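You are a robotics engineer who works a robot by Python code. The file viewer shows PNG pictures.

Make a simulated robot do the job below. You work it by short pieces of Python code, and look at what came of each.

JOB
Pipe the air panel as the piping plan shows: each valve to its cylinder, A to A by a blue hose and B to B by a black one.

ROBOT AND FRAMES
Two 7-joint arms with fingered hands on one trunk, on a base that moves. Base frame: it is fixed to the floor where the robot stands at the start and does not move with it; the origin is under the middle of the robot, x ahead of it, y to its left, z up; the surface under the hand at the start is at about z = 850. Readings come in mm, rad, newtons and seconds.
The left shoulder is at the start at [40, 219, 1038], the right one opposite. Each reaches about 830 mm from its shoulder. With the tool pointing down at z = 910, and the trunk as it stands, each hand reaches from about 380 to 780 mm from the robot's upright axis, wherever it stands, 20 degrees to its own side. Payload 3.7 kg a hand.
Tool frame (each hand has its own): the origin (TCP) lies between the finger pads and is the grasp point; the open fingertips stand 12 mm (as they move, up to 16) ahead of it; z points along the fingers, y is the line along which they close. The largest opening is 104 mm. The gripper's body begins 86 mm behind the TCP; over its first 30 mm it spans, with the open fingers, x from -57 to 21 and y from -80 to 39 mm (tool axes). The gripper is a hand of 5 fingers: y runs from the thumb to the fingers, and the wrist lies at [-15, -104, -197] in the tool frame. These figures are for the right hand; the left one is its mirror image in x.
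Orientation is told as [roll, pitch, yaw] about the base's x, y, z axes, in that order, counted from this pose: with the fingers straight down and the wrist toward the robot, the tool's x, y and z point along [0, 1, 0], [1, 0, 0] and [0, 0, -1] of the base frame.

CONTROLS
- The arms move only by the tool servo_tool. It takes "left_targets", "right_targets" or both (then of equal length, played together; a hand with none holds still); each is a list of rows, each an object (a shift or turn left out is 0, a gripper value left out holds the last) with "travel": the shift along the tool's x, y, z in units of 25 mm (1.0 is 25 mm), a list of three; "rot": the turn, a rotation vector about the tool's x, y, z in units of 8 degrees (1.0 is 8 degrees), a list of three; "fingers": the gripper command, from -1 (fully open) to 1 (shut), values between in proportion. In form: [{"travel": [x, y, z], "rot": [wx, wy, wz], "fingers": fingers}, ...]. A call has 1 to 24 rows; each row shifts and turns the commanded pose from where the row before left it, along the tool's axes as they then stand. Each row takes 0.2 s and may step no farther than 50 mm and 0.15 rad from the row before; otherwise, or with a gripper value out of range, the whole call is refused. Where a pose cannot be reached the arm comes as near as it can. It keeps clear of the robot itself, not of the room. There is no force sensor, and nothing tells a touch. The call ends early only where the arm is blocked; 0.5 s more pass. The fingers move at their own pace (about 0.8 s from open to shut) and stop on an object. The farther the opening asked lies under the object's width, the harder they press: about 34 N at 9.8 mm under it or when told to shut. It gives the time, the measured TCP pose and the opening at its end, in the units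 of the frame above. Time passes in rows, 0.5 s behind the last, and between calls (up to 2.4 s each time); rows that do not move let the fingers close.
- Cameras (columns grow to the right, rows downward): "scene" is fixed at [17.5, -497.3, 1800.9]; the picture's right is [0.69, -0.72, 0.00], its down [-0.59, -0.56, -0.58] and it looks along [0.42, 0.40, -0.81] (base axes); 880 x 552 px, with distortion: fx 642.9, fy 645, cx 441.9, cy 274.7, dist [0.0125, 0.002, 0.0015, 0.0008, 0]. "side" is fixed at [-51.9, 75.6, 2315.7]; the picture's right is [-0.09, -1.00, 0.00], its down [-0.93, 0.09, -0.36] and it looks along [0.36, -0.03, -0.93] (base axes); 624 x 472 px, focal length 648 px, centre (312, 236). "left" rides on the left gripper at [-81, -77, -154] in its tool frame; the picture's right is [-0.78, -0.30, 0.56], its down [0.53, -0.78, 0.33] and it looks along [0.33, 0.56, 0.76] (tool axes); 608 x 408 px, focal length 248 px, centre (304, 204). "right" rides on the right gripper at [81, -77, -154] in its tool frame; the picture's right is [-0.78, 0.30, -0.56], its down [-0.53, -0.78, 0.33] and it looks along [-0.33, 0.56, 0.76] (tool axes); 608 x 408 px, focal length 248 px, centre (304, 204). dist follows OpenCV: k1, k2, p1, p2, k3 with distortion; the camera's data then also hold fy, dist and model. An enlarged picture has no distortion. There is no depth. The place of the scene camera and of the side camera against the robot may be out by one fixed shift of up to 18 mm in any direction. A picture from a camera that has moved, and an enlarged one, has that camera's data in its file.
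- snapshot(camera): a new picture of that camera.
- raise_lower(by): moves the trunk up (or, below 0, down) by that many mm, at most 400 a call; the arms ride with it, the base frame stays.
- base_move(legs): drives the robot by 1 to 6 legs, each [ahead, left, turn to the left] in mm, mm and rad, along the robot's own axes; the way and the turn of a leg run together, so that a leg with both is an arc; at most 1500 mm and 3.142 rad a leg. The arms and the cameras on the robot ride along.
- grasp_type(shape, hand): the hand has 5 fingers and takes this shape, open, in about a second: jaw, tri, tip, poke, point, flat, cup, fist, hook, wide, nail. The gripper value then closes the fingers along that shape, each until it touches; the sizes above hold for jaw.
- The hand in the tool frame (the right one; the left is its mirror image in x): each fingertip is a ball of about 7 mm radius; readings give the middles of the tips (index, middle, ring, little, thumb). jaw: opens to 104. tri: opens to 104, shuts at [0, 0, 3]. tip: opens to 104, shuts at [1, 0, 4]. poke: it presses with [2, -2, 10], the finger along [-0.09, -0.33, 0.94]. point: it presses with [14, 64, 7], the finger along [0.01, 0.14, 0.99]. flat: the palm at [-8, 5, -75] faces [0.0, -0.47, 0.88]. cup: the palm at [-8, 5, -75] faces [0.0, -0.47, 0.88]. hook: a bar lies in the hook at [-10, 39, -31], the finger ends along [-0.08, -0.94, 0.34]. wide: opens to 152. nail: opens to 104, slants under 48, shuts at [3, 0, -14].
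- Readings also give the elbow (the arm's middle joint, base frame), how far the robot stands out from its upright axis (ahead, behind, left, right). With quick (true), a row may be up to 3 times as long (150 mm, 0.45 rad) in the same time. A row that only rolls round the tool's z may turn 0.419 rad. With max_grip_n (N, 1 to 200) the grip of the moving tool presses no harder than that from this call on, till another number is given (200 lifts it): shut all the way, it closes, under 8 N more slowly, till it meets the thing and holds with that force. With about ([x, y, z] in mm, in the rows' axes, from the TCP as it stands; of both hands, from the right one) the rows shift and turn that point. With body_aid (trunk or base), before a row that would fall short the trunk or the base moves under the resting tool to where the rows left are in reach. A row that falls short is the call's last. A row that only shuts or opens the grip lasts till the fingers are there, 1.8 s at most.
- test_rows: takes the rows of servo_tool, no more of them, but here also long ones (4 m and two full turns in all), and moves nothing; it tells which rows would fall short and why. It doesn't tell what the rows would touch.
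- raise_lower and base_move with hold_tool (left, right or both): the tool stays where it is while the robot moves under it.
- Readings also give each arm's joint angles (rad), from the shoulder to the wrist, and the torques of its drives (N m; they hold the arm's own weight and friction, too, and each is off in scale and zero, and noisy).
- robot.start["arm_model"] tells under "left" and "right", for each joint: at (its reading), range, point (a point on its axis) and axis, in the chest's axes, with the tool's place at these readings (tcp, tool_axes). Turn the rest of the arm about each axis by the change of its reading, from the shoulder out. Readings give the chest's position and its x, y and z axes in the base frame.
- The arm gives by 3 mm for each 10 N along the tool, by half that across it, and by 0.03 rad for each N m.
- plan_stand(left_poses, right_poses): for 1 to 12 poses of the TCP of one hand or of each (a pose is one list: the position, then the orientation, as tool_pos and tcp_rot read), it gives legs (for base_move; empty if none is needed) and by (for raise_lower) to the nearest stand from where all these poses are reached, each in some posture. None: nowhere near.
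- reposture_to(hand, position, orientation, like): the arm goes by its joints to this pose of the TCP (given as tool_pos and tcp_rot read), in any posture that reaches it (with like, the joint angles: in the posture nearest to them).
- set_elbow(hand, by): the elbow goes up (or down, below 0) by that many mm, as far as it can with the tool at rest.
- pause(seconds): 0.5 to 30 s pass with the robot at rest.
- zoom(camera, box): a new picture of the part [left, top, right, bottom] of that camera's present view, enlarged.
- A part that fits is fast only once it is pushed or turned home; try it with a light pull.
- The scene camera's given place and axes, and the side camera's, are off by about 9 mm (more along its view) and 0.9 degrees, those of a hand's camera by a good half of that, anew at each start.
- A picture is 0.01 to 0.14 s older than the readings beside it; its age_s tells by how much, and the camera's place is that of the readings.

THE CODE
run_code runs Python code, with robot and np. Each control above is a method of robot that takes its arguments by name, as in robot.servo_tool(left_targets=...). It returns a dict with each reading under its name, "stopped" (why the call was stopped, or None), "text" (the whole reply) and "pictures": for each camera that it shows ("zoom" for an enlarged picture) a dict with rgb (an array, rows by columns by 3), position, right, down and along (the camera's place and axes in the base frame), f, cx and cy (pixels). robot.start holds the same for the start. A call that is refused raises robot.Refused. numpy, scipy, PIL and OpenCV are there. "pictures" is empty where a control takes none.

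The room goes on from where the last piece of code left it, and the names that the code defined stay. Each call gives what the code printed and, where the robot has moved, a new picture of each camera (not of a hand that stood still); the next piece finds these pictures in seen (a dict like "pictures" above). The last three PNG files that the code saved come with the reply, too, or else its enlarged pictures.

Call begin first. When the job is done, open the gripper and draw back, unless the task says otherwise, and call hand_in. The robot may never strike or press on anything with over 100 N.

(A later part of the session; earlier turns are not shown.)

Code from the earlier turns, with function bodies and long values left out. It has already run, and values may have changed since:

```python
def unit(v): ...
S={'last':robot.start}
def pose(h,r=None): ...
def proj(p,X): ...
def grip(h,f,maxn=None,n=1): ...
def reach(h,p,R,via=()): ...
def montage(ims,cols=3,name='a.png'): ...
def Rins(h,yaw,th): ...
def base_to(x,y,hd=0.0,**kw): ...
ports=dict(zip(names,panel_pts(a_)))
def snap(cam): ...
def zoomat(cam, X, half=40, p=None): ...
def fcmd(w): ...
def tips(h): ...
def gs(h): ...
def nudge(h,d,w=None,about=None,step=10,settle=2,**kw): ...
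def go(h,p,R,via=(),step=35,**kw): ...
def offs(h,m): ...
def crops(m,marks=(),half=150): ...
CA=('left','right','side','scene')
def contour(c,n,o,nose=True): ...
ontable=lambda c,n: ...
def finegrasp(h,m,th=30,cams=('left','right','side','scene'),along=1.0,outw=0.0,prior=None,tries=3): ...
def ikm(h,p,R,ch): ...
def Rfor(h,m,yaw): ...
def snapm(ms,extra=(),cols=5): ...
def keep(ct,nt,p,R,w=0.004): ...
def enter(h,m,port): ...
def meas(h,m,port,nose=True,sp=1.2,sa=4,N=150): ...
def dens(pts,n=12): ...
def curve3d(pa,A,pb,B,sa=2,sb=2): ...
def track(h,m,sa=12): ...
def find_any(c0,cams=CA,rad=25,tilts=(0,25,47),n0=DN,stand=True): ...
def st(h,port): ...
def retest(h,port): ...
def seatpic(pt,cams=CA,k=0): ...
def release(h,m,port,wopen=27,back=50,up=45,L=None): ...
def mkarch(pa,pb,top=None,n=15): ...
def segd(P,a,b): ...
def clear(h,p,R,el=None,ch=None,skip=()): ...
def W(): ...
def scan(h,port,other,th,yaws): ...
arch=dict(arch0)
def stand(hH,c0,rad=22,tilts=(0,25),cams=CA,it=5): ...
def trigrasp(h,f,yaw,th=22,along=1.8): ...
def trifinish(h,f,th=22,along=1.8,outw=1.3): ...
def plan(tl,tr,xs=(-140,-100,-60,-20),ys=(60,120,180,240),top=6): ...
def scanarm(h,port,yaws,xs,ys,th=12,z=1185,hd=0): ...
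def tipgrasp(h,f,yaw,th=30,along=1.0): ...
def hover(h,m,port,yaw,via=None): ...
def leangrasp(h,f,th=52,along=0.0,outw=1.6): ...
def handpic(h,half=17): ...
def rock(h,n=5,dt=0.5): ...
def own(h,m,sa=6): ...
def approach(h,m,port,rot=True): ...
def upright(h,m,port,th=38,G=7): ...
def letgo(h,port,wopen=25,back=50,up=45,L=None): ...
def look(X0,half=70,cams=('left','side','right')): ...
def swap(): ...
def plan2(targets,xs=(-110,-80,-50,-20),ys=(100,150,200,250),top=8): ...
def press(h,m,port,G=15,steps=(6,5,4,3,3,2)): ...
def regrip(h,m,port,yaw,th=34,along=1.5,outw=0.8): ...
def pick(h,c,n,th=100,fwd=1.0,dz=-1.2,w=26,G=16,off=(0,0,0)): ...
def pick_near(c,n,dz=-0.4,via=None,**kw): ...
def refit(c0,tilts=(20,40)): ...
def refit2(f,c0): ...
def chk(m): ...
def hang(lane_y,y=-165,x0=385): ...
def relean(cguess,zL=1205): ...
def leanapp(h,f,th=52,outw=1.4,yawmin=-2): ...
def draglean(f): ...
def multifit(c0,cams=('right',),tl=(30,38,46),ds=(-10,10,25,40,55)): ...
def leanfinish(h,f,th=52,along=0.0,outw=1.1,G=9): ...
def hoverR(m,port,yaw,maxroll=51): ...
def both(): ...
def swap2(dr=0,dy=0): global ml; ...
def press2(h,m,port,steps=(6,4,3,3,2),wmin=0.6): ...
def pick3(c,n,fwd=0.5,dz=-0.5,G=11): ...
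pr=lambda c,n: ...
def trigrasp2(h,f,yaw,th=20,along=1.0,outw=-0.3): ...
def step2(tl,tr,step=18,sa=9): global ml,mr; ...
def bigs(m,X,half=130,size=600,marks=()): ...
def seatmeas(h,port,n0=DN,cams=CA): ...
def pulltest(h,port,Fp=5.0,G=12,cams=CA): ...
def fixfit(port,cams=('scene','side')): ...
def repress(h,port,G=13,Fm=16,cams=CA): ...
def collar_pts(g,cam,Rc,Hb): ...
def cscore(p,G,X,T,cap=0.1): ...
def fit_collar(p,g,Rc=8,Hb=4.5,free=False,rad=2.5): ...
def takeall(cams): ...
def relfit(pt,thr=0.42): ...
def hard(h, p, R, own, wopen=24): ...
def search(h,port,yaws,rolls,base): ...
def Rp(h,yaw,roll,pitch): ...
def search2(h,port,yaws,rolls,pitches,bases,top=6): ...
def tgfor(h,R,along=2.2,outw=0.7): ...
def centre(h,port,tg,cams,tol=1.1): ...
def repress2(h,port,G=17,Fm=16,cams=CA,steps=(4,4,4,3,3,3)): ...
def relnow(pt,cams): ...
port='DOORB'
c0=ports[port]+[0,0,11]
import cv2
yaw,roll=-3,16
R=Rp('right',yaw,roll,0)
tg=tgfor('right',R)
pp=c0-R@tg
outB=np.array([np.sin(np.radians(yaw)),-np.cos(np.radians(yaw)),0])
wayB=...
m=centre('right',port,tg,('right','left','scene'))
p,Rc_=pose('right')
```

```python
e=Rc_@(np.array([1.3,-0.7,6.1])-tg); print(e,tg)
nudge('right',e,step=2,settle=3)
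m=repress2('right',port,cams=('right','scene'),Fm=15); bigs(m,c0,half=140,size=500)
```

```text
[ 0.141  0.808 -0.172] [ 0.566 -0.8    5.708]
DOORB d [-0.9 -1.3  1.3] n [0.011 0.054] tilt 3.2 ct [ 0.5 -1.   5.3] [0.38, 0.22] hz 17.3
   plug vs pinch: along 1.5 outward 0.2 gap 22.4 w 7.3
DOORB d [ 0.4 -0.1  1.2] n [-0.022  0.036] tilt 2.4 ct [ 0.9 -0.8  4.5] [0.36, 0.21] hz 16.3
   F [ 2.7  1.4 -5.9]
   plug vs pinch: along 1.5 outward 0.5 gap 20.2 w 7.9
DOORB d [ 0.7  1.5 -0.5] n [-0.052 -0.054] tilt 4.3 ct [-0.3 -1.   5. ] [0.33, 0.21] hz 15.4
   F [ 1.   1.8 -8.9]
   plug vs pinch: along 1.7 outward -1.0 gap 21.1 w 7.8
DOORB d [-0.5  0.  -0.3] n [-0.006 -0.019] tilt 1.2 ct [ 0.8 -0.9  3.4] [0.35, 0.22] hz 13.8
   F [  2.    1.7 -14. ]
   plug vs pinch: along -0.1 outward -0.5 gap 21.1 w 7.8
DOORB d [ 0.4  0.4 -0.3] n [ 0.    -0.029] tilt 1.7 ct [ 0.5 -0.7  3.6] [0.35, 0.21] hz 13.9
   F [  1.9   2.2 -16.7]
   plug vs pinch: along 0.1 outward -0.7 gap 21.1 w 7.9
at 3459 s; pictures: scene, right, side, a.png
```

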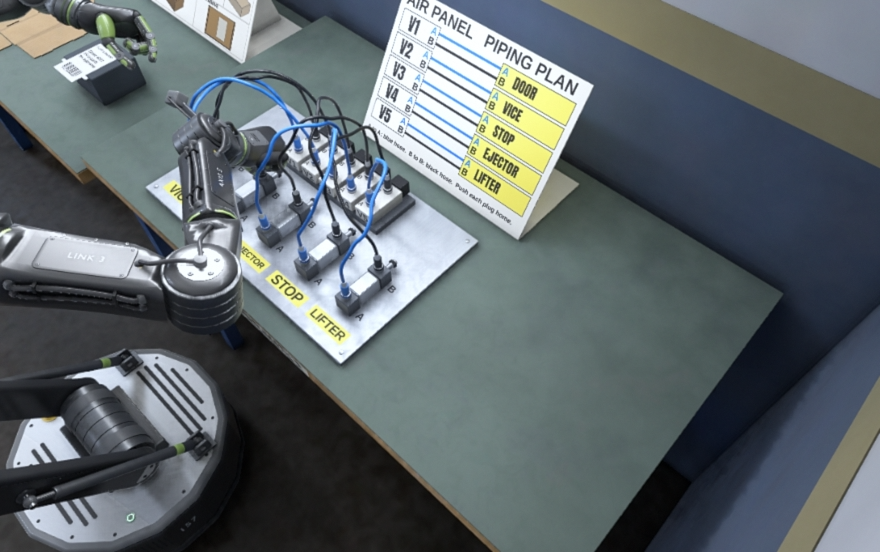

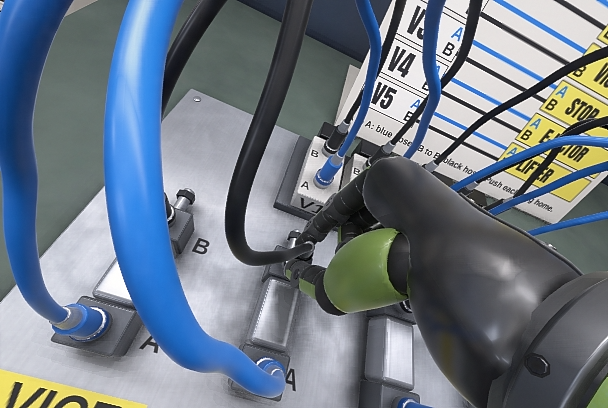

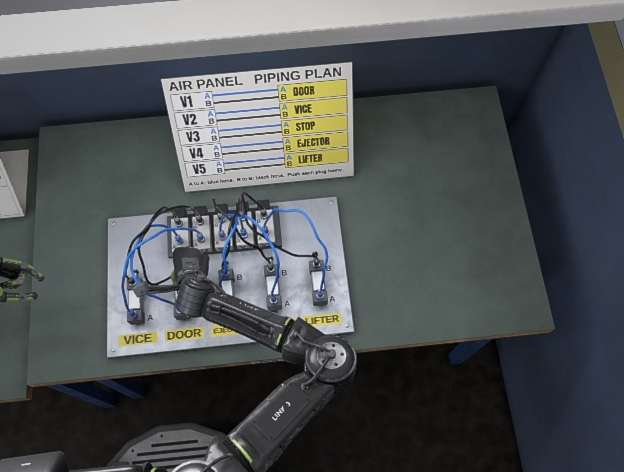

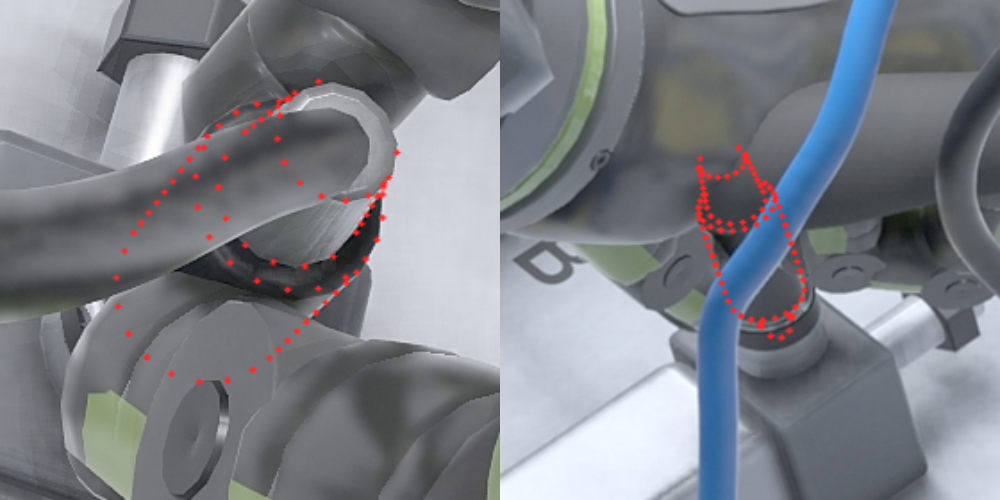

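```python
letgo('right',port,wopen=25,back=20,up=30,L=tuple(outB))
print(pose('right')[0])
r=relnow(port,('right','left','scene'))
```

```text
rest [-1.  -0.6 -4.5]
[402.6 315.7 945.7]
DOORB     dz 0.02 tilt 0.8 s 0.30 ['right 0.45', 'left 0.50', 'scene 0.45']
at 3463 s; pictures: scene, right, side, 7572_zoom.png, 7573_zoom.png, 7574_zoom.png
```

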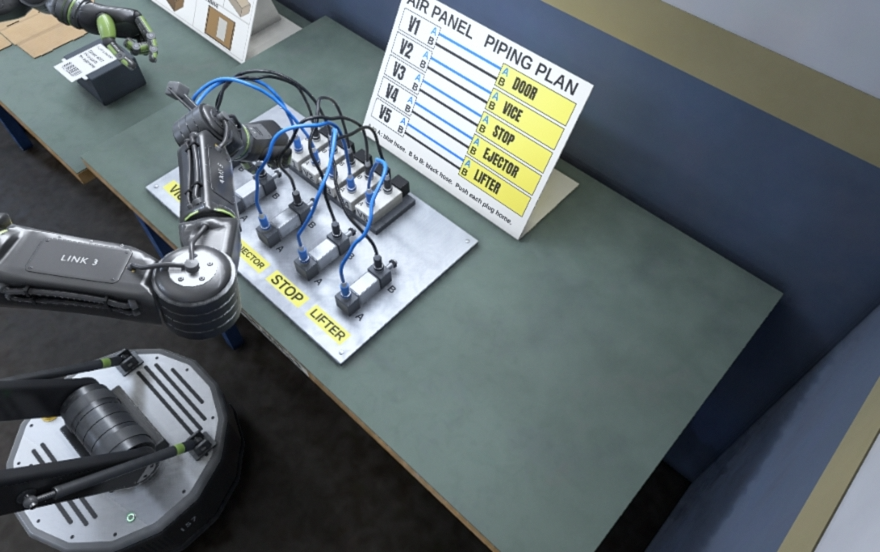

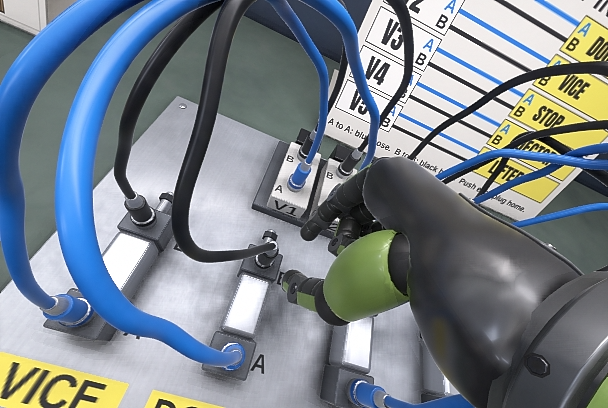

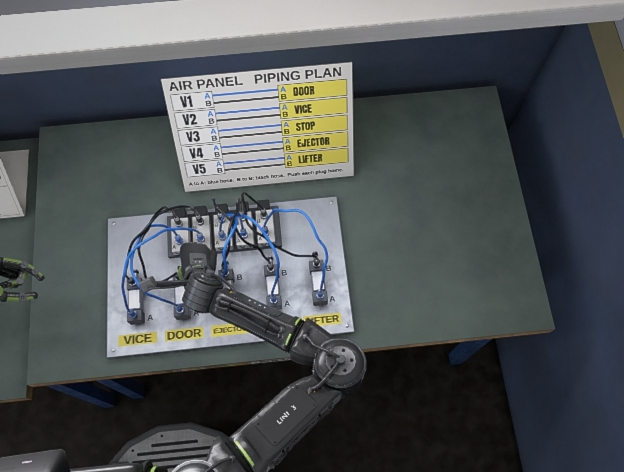

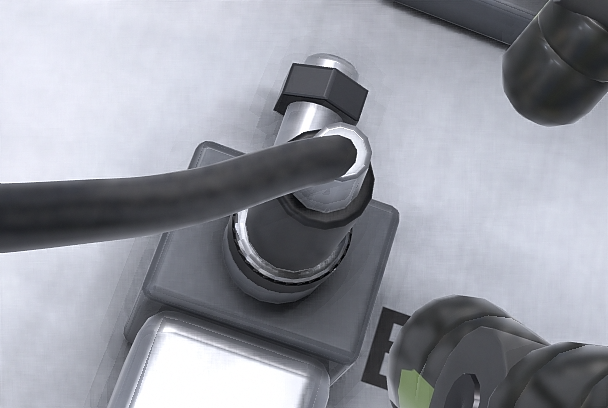

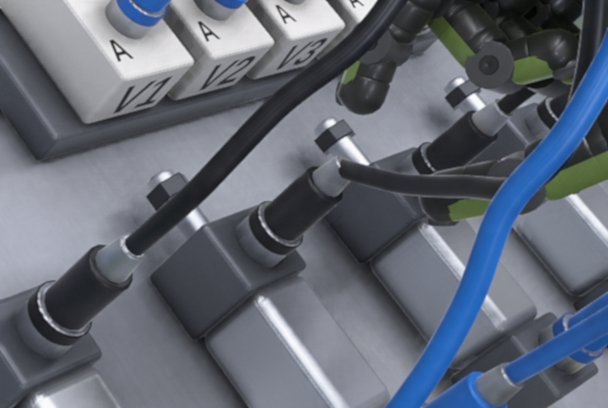

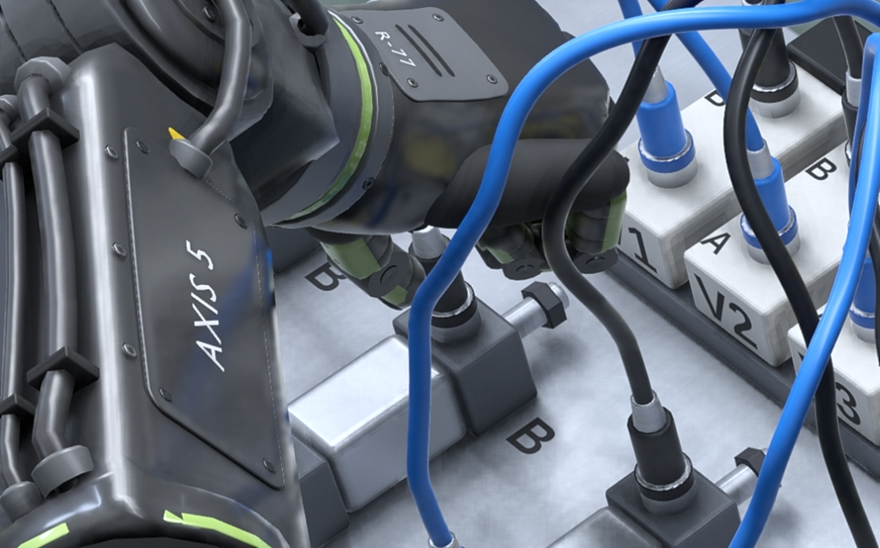

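```python
Xh=np.array([385,355,962.])
pa=zoomat('right',Xh,half=45); pb=zoomat('left',Xh,half=60)
def ov(pic,P):
    im=pic['rgb'].copy()
    for X in P:
        u=proj(pic,np.array(X,float)); cv2.circle(im,(int(u[0]),int(u[1])),3,(255,0,0),-1)
    return im
P=list(np.array(arch['V1B'])[-5:])+[ports['DOORB']+[0,0,32]]
montage([ov(pa,P),ov(pb,P)],cols=2)
```

```text
at 3463 s; pictures: a.png
```

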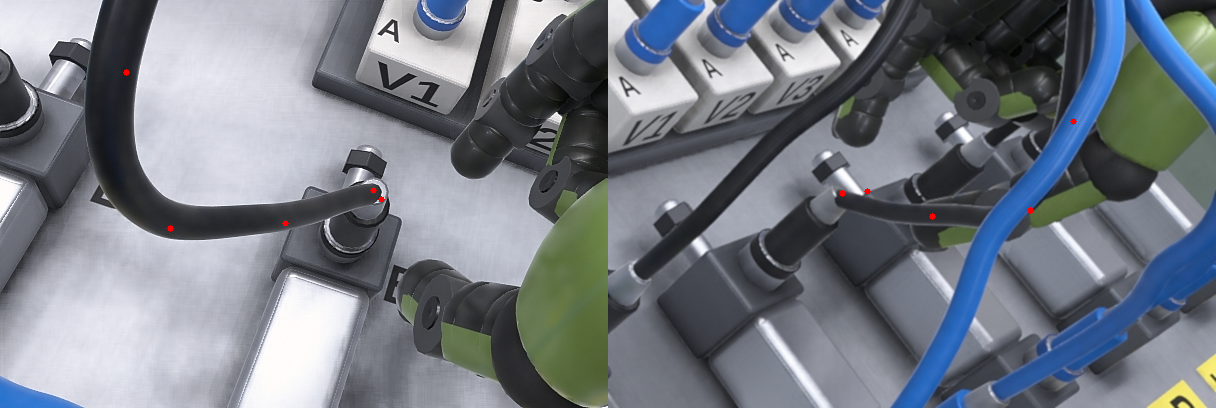

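```python
top=ports['DOORB']+[0,0,31.3]
dirh=unit(np.array([378,357,966.])-top); Xp=top+dirh*29; print(dirh,Xp)
Rh=Rp('right',10,14,0); ph=Xp-Rh@np.array([1.0,-0.8,3.0])
oh=np.array([np.sin(np.radians(10)),-np.cos(np.radians(10)),0])
p,Rc_=pose('right')
wy=[p+[0,0,10],ph+oh*22+[6,0,0],ph+oh*10+[3,0,0],ph]
for w in wy+[ph+(top+[6,-4,28]-Xp)]: print(w.round(),clear('right',w,Rh)[0],hard('right',w,Rh,'DOORB'))
print(reach('right',wy[-1],Rh,via=[(w,Rh) for w in wy[:-1]]))
```

```text
[-0.599  0.406  0.691] [387.062 350.859 955.542]
[403. 316. 956.] [(5, 'wrist', 'V4A'), (14, 'index', 'V1B'), (14, 'palm', 'V4B'), (17, 'palm', 'V4A')] [(48, 'thumb', 'DOORA'), (53, 'index', 'V1A')]
[398. 328. 958.] [(11, 'index', 'V1B'), (12, 'thumb', 'V1B'), (14, 'middle', 'V1B'), (18, 'knuck', 'V2A')] [(41, 'thumb', 'DOORA'), (57, 'index', 'V1A')]
[393. 339. 958.] [(6, 'middle', 'V1B'), (6, 'thumb', 'V1B'), (10, 'index', 'V1B'), (20, 'knuck', 'V2A')] [(35, 'thumb', 'DOORA'), (62, 'index', 'V1A')]
[388. 349. 958.] [(4, 'thumb', 'V1B'), (5, 'middle', 'V1B'), (12, 'index', 'V1B'), (21, 'thumbbase', 'V1A')] [(32, 'thumb', 'DOORA'), (61, 'thumbbase', 'DOORA')]
[412. 334. 966.] [(1, 'knuck', 'V2A'), (6, 'thumb', 'V1B'), (15, 'index', 'V1A'), (17, 'middle', 'V1A')] [(50, 'index', 'V1A'), (56, 'curl', 'V2A')]
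(True, 'every row is in reach\nright fingertips at the last pose, as now bent (base frame): [[408.0, 354.0, 955.0], [387.0, 331.0, 1003.0], [388.0, 312.0, 1006.0], [389.0, 300.0, 1011.0], [367.0, 347.0, 956.0]]')
at 3463 s; pictures: scene, side
```

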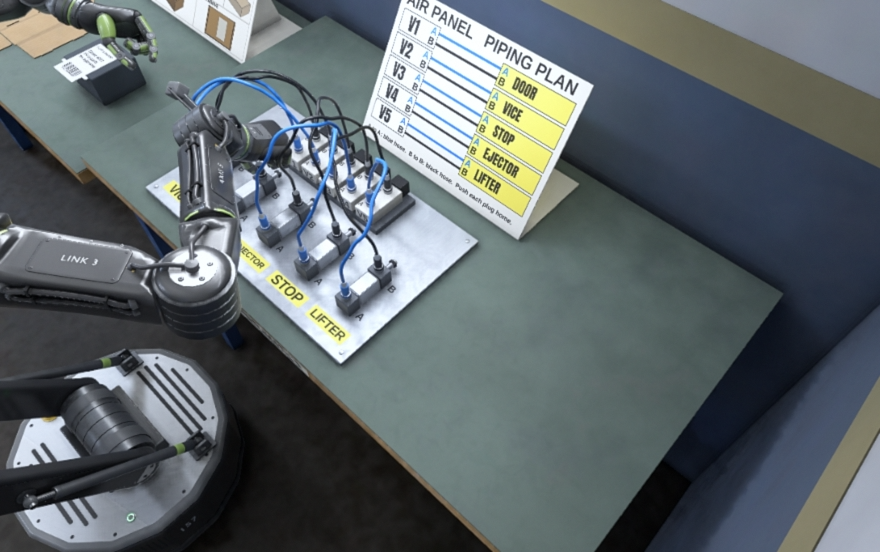

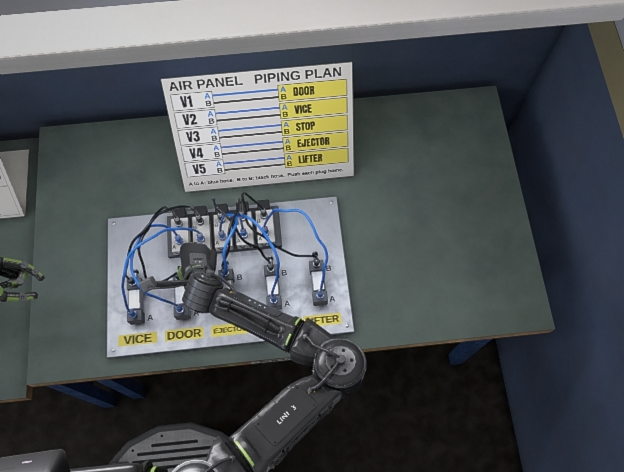

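```python
go('right',wy[-1],Rh,via=[(wy[0],Rc_),(wy[1],Rh),(wy[2],Rh)],step=7)
T=tips('right'); mid=(T[0]+T[4])/2; print(pose('right')[0],mid,Xp)
pa=zoomat('right',Xp,half=35); pb=zoomat('left',Xp,half=50)
montage([ov(pa,[mid,T[0],T[4],top]),ov(pb,[mid,T[0],T[4],top])],cols=2)
```

```text
[387.9 349.2 959.7] [387.337 349.245 956.388] [387.062 350.859 955.542]
at 3465 s; pictures: scene, right, side, a.png
```

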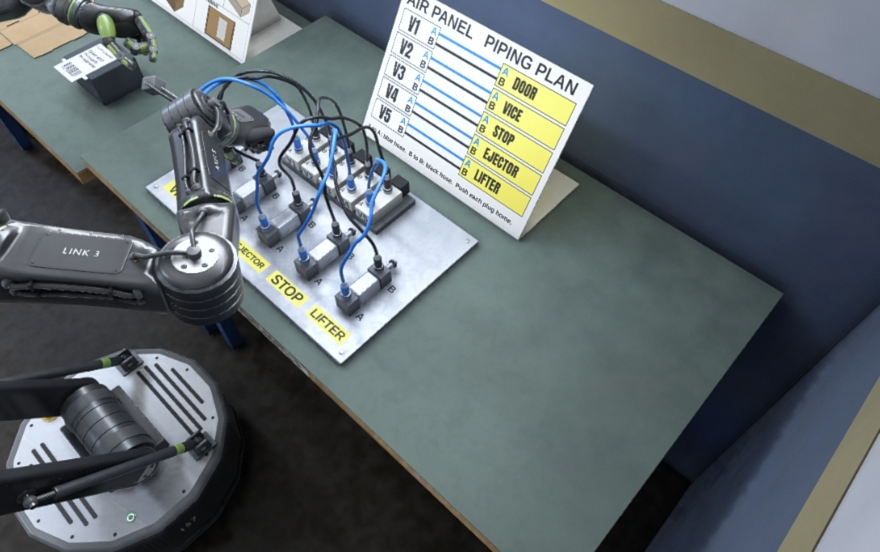

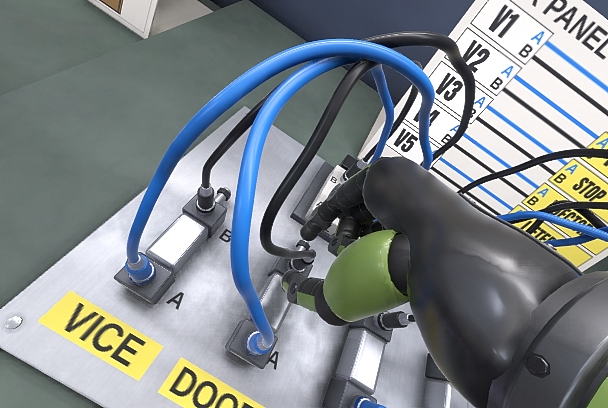

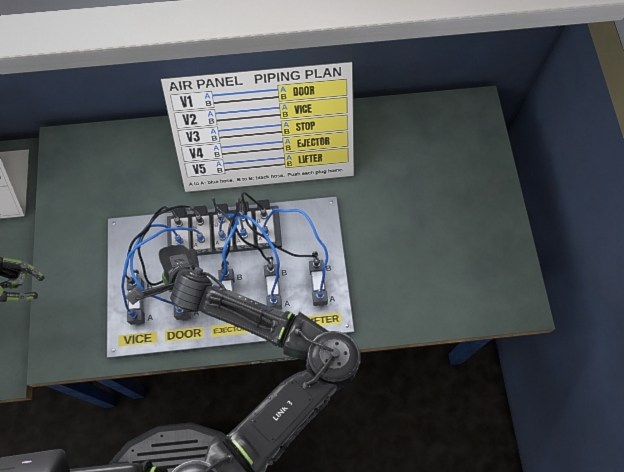

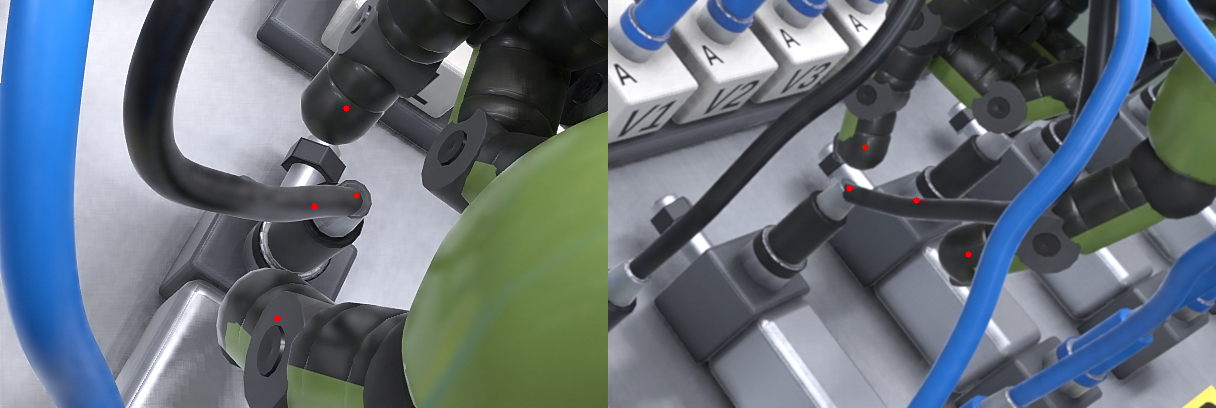

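```python
grip('right',1,maxn=4); gs('right') if False else None
T=tips('right'); mid=(T[0]+T[4])/2; print('w',S['last']['right_grip_width'],mid,np.linalg.norm(T[0]-T[4]))
Lh=np.linalg.norm(mid-top); d0=unit(mid-top); print(Lh,d0)
pa=zoomat('right',Xp,half=35); pb=zoomat('left',Xp,half=50)
ims=[pa['rgb'],pb['rgb']]
p,Rc_=pose('right'); offp=p-mid
def dirat(a): # angle from vertical, toward the old lean
    hz=unit(d0*[1,1,0]); return hz*np.sin(np.radians(a))+np.array([0,0,1])*np.cos(np.radians(a))
a0=np.degrees(np.arccos(d0[2]))
if S['last']['right_grip_width']<12:
    pts=[top+dirat(a)*(Lh-0.5)+offp for a in np.linspace(a0,5,5)[1:]]
    go('right',pts[-1],Rc_,via=[(q,Rc_) for q in pts[:-1]],step=4)
    pa=zoomat('right',top+[0,0,25],half=35); pb=zoomat('left',top+[0,0,25],half=50); ims+=[pa['rgb'],pb['rgb']]
    print('w',S['last']['right_grip_width'])
montage(ims,cols=2)
```

```text
w 0.0 [387.263 350.745 955.921] 16.43045951883271
29.098145220898253 [-0.59   0.4    0.701]
w 0.0
at 3469 s; pictures: scene, right, side, a.png
```

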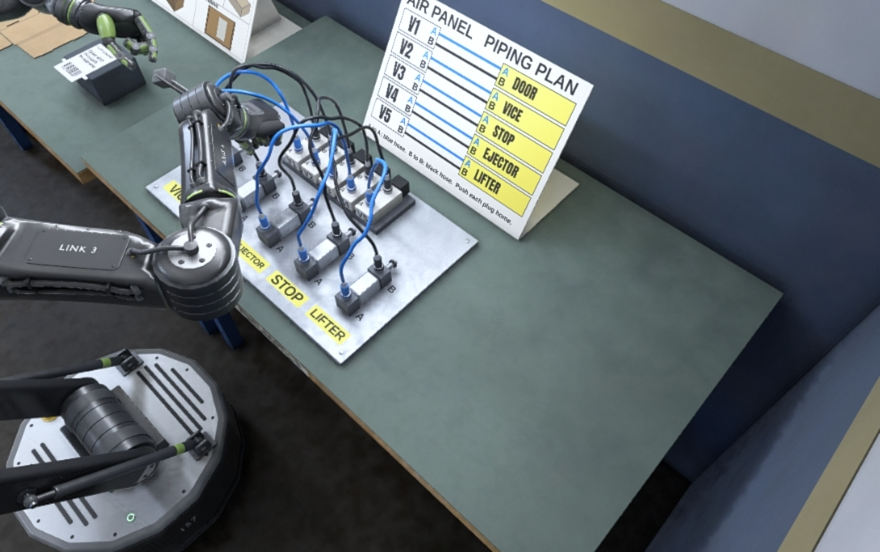

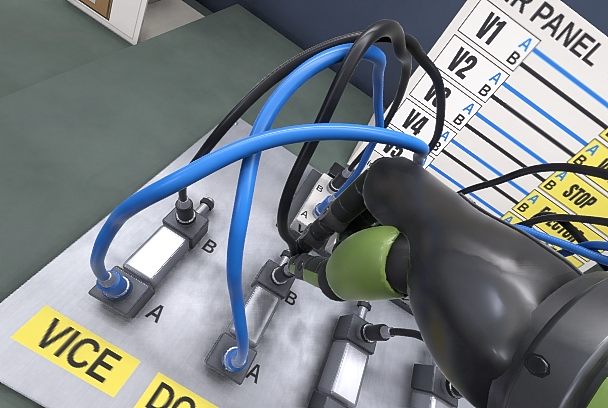

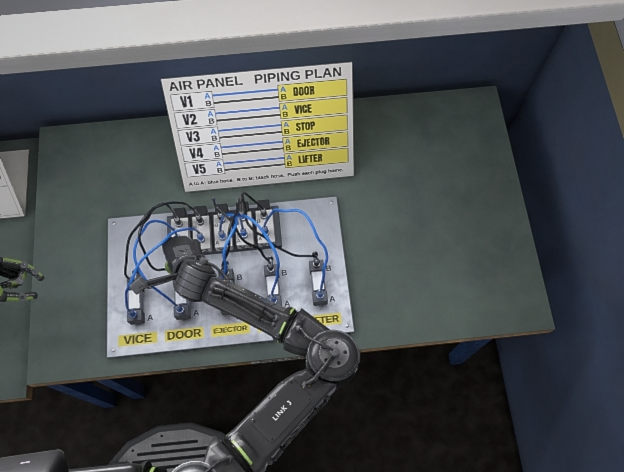

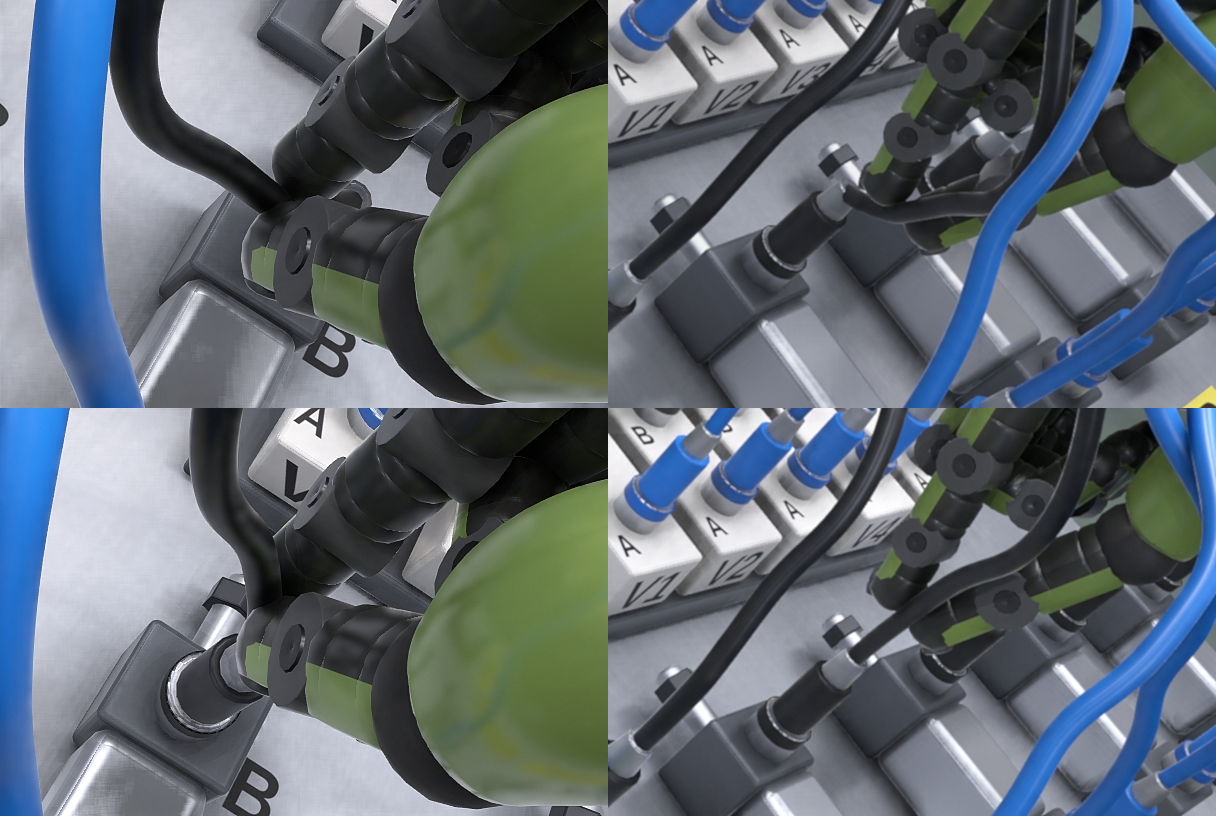

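```python
grip('right',fcmd(25))
robot.pause(seconds=1.0)
pa=zoomat('right',top+[0,0,25],half=35); pb=zoomat('left',top+[0,0,25],half=50)
pc=zoomat('left',[420,360,1020],half=130); pd=zoomat('side',[420,350,1020],half=130)
montage([pa['rgb'],pb['rgb'],pc['rgb'],pd['rgb']],cols=2)
```

```text
at 3471 s; pictures: scene, right, side, a.png
```

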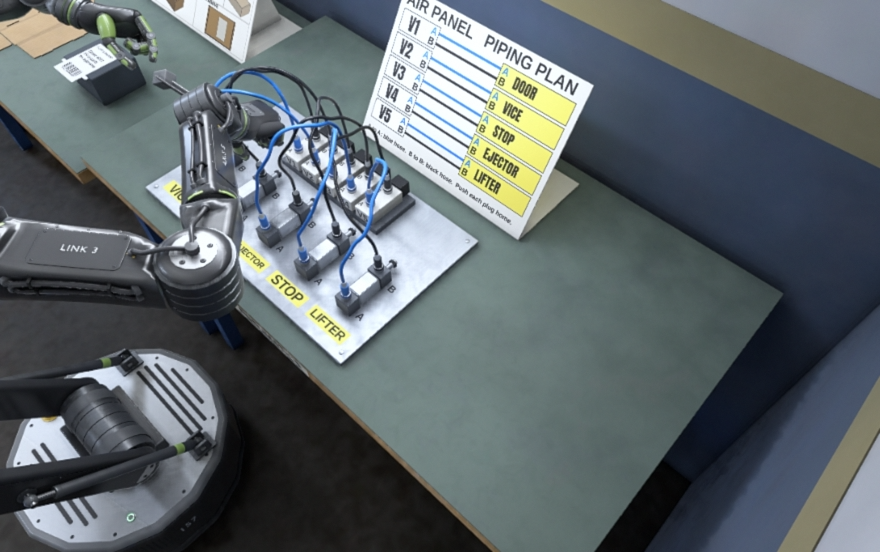

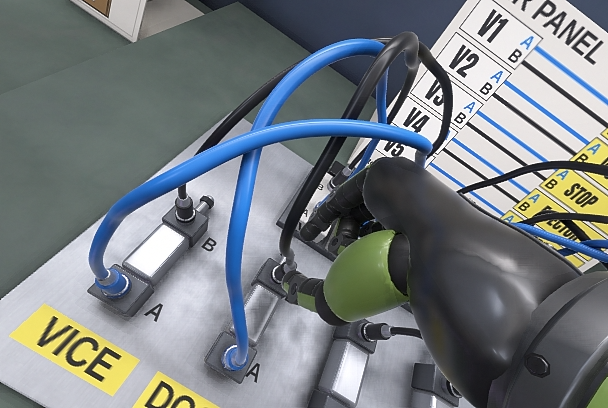

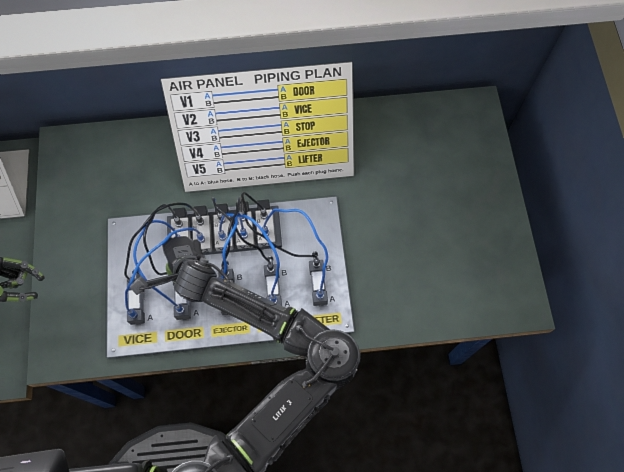

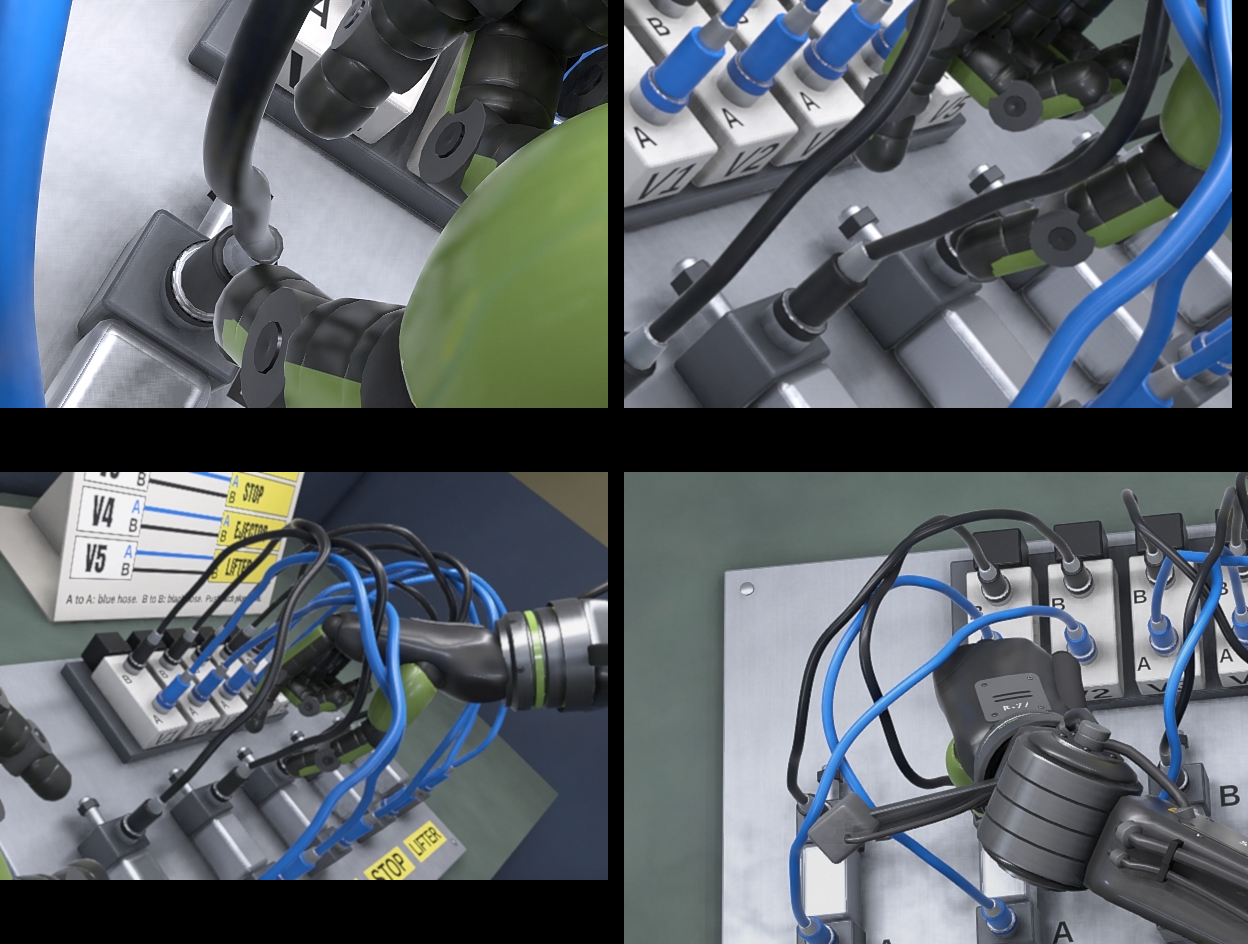

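```python
pr_=snap('right')
A=[(425,165),(420,143),(380,131),(330,126),(270,133),(210,155),(150,190),(110,225),(97,255),(105,278)]
B=[(451,163),(416,138),(366,145),(321,178),(276,218),(236,253),(201,308),(176,368),(173,423),(186,448)]
C=curve3d(pr_,A,pd,B,sa=1,sb=1); print(C.round())
arch['V2A']=np.vstack([[[492,285,941]],C])
p,Rc_=pose('right'); print(p, clear('right',p,Rc_))
Rx=Rp('right',-10,16,0)
wy=[(p+[-3,-14,0],Rc_),(p+[-18,-20,12],Rp('right',3,14,0)),(p+[-35,-22,35],Rp('right',-5,15,0)),(p+[-50,-24,75],Rx),(p+[-60,-26,130],Rx),(p+[-62,-28,180],Rx),(p+[-62,-30,240],Rx)]
for w,R_ in wy: print(w.round(),clear('right',w,R_)[0],hard('right',w,R_,'DOORB'))
print(reach('right',wy[-1][0],Rx,via=wy[:-1])[0])
```

```text
[[ 460.  315. 1047.]
 [ 429.  337. 1074.]
 [ 408.  358. 1081.]
 [ 395.  374. 1079.]
 [ 379.  387. 1076.]
 [ 365.  399. 1067.]
 [ 353.  413. 1046.]
 [ 341.  425. 1019.]
 [ 333.  436.  978.]
 [ 327.  437.  945.]]
[405.  338.4 966.3] ([(-3, 'knuck', 'V2A'), (2, 'thumb', 'V1B'), (16, 'palm', 'V2A'), (19, 'middle', 'V2A')], array([ 139.,   24., 1141.]))
[402. 324. 966.] [(3, 'knuck', 'V2A'), (14, 'middle', 'V2A'), (15, 'thumb', 'V1B'), (17, 'wrist', 'V4A')] [(49, 'thumb', 'DOORA'), (58, 'index', 'V1A')]
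[387. 318. 978.] [(16, 'knuck', 'V2A'), (16, 'palm', 'V4A'), (23, 'index', 'V1B'), (24, 'middle', 'V2A')] [(47, 'thumb', 'DOORA'), (68, 'curl', 'EJECTORB')]
[ 370.  316. 1001.] [(17, 'knuck', 'V4A'), (22, 'knuck', 'V4B'), (25, 'ring', 'V4B'), (27, 'index', 'V2A')] [(58, 'thumb', 'DOORA'), (77, 'index', 'DOORA')]
[ 355.  314. 1041.] [(23, 'knuck', 'V4A'), (27, 'ring', 'V4A'), (34, 'index', 'V2A'), (40, 'ring', 'V4B')] [(95, 'thumb', 'DOORA'), (104, 'index', 'DOORA')]
[ 345.  312. 1096.] [(46, 'index', 'V2A'), (50, 'ring', 'V4A'), (60, 'middle', 'V2A'), (68, 'knuck', 'V4A')] [(149, 'thumb', 'DOORA'), (154, 'index', 'DOORA')]
[ 343.  310. 1146.] [(76, 'index', 'V2A'), (83, 'middle', 'V2A'), (91, 'ring', 'V4A'), (95, 'middle', 'V4A')] [(199, 'thumb', 'DOORA'), (202, 'index', 'DOORA')]
[ 343.  308. 1206.] [(127, 'index', 'V2A'), (130, 'middle', 'V2A'), (136, 'middle', 'V4A'), (142, 'thumb', 'V2A')] [(259, 'thumb', 'DOORA'), (261, 'index', 'DOORA')]
True
at 3471 s; pictures: scene, side
```

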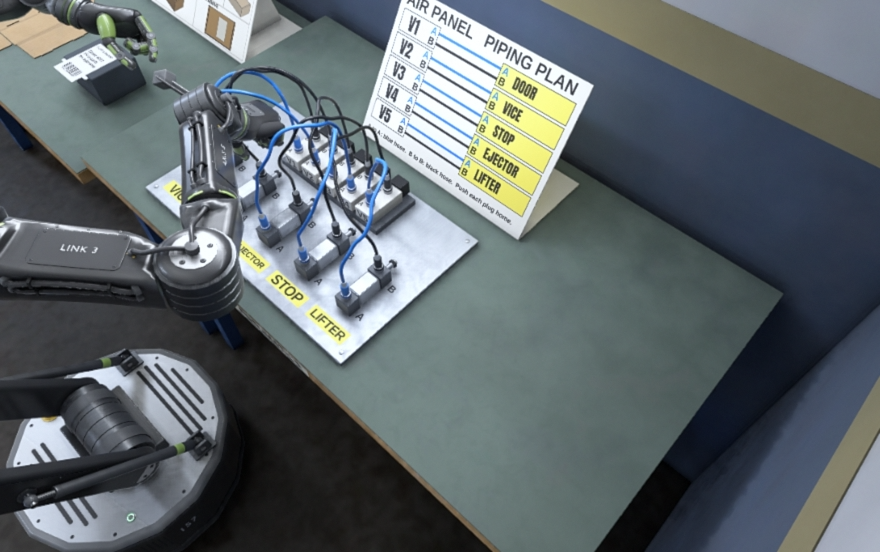

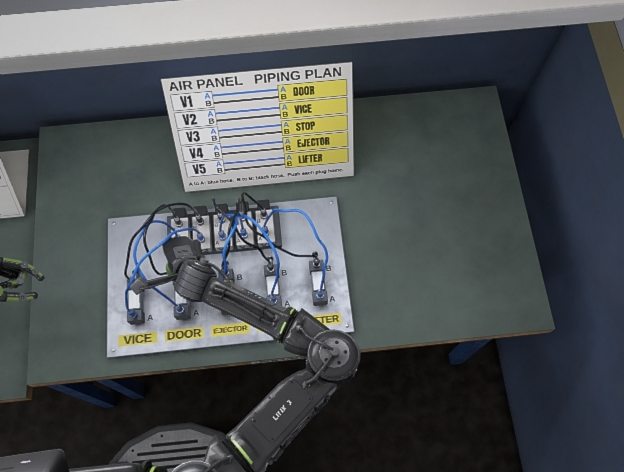

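```python
go('right',wy[2][0],wy[2][1],via=wy[:2],step=7)
print(pose('right')[0])
```

```text
[ 368.5  317.7 1001.1]
at 3474 s; pictures: scene, right, side
```

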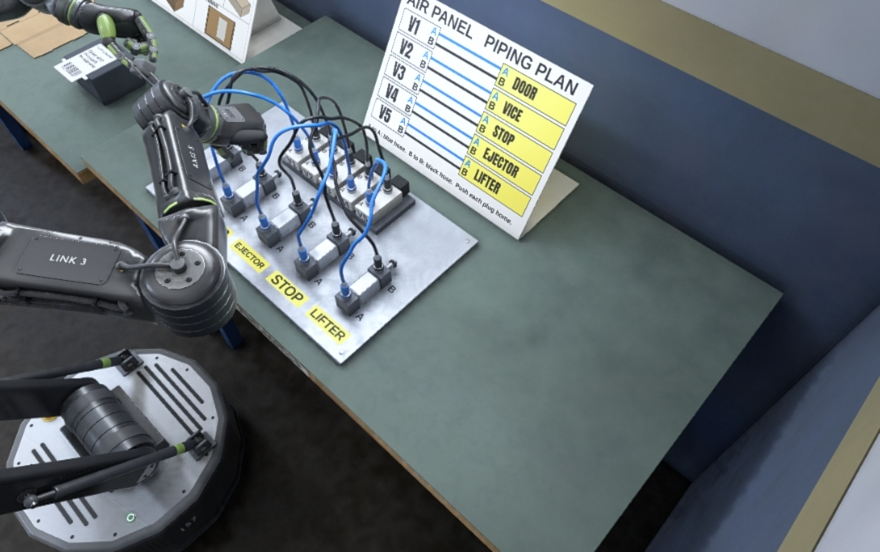

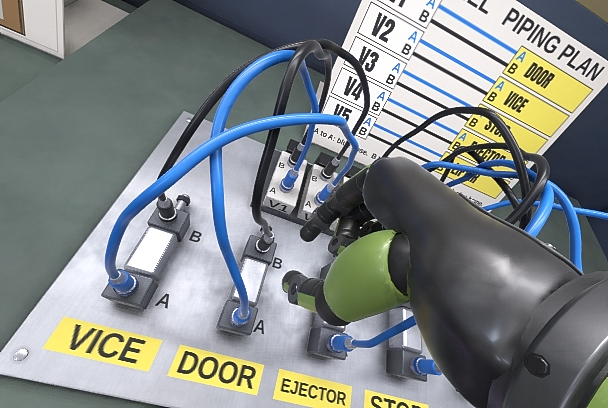

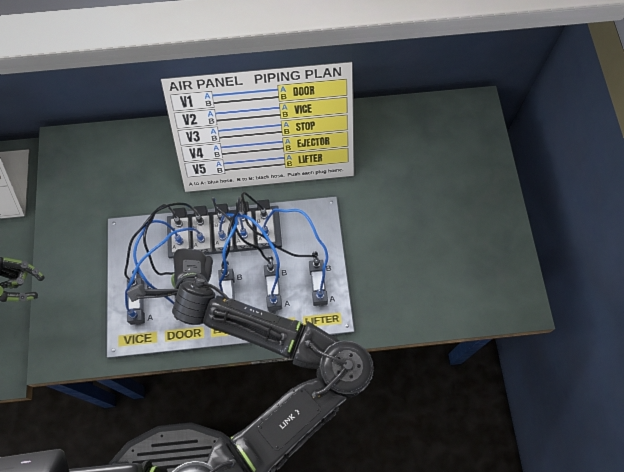

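```python
go('right',wy[3][0],wy[3][1],step=12)
for pt in ['V1A','V2A','DOORA','DOORB','VICEA','VICEB']:
    try: r=relnow(pt,('right','left','scene','side'))
    except Exception as e_: print(pt,'err',e_)
go('right',wy[-1][0],Rx,via=wy[4:-1],step=18)
print(pose('right')[0])
```

```text
V1A       dz 0.32 tilt 1.1 s 0.37 ['right 0.56', 'left 0.49', 'scene 0.55', 'side 0.49']
V2A       dz 0.30 tilt 0.5 s 0.44 ['right 0.57', 'left 0.46', 'scene 0.41', 'side 0.46']
DOORA     dz -0.10 tilt 1.3 s 0.37 ['right 0.48', 'left 0.25', 'scene 0.47', 'side 0.15']
DOORB     dz 0.21 tilt 0.5 s 0.35 ['right 0.59', 'left 0.52', 'scene 0.46', 'side 0.21']
VICEA     dz -0.92 tilt 1.1 s 0.32 ['right 0.46', 'left 0.43', 'scene 0.23', 'side 0.44']
VICEB     dz 0.12 tilt 1.8 s 0.35 ['right 0.56', 'left 0.54', 'scene 0.58', 'side 0.32']
[ 344.1  309.1 1207.1]
at 3478 s; pictures: scene, right, side, 7641_zoom.png, 7642_zoom.png, 7643_zoom.png
```

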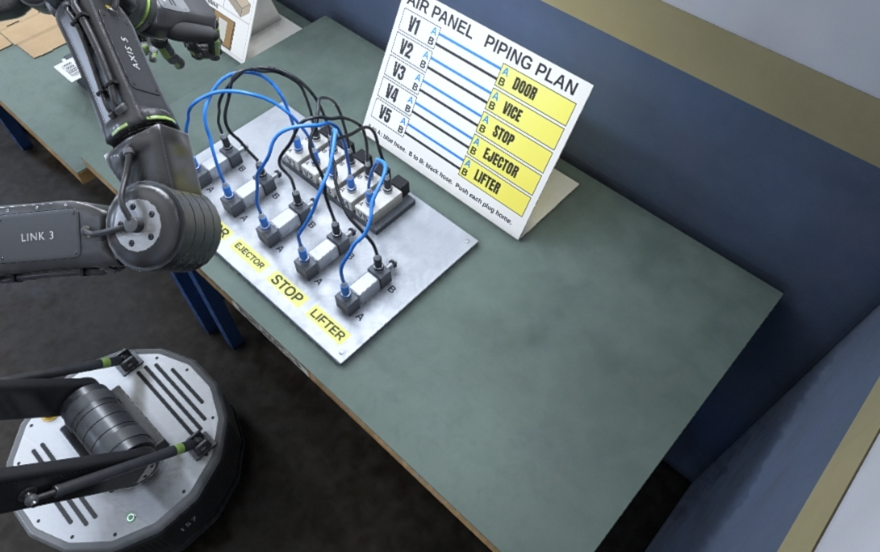

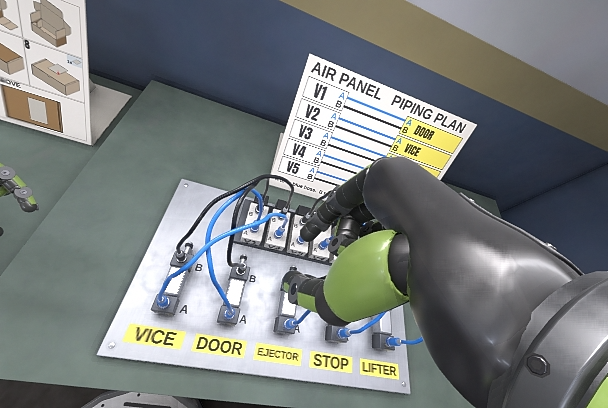

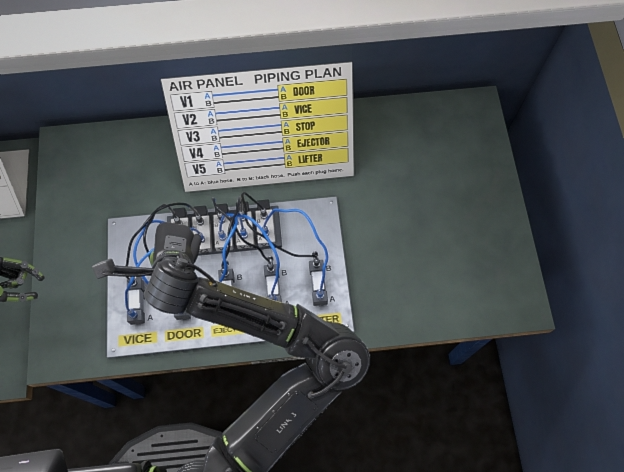

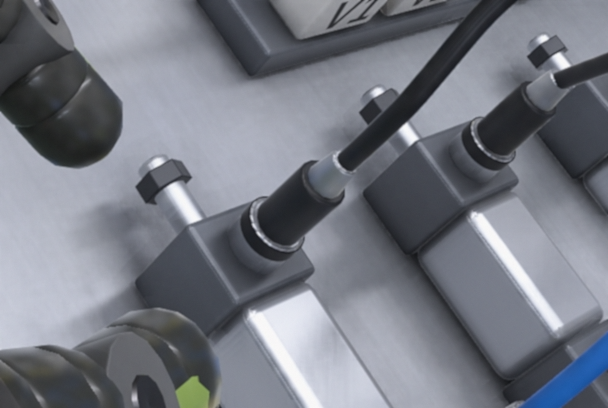

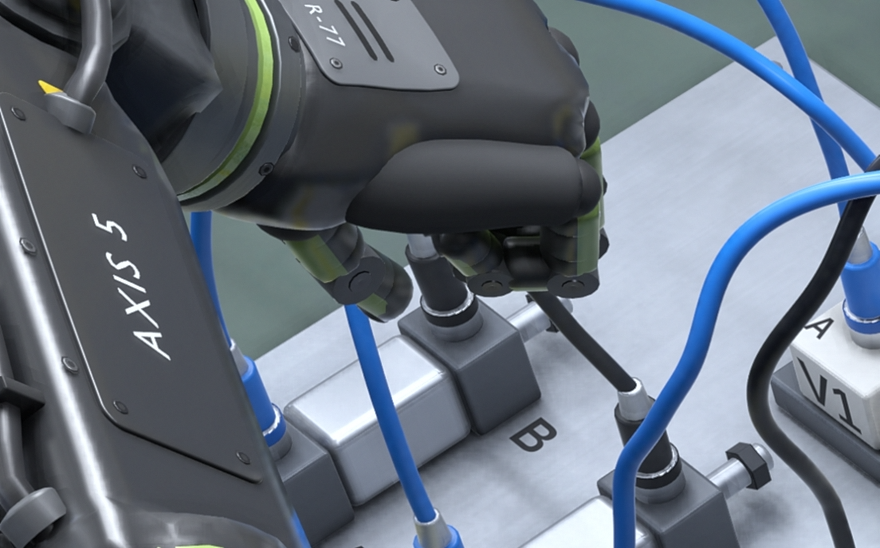

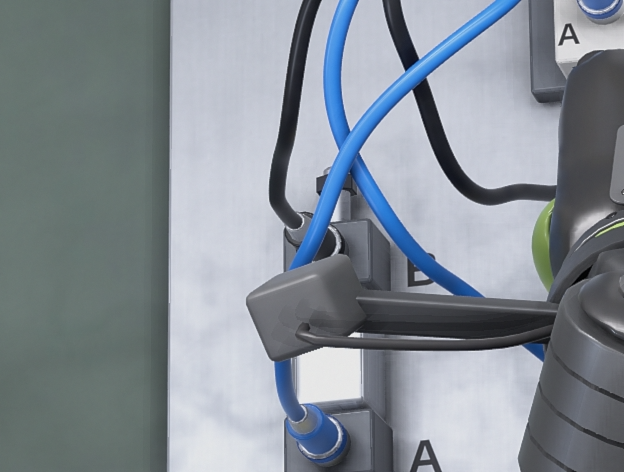

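```python
Rl=Rins('left',-15,45); Rr=Rins('right',10,45)
print(reach('left',np.array([340,720,1200.]),Rl)[0],reach('right',np.array([330,200,1210.]),Rr)[0])
go('left',np.array([340,720,1200.]),Rl,step=25)
go('right',np.array([330,200,1210.]),Rr,step=25)
grip('left',-1); grip('right',-1)
base_to(-260,330)
print(pose('left')[0],pose('right')[0],S['last']['left_grip_width'],S['last']['right_grip_width'])
```

```text
True True
base [-262.4, 328.0, -0.003]
[ 183.4  560.  1202.1] [ 171.2   39.5 1209.2] 98.7 99.7
at 3492 s; pictures: scene, right, left, side
```

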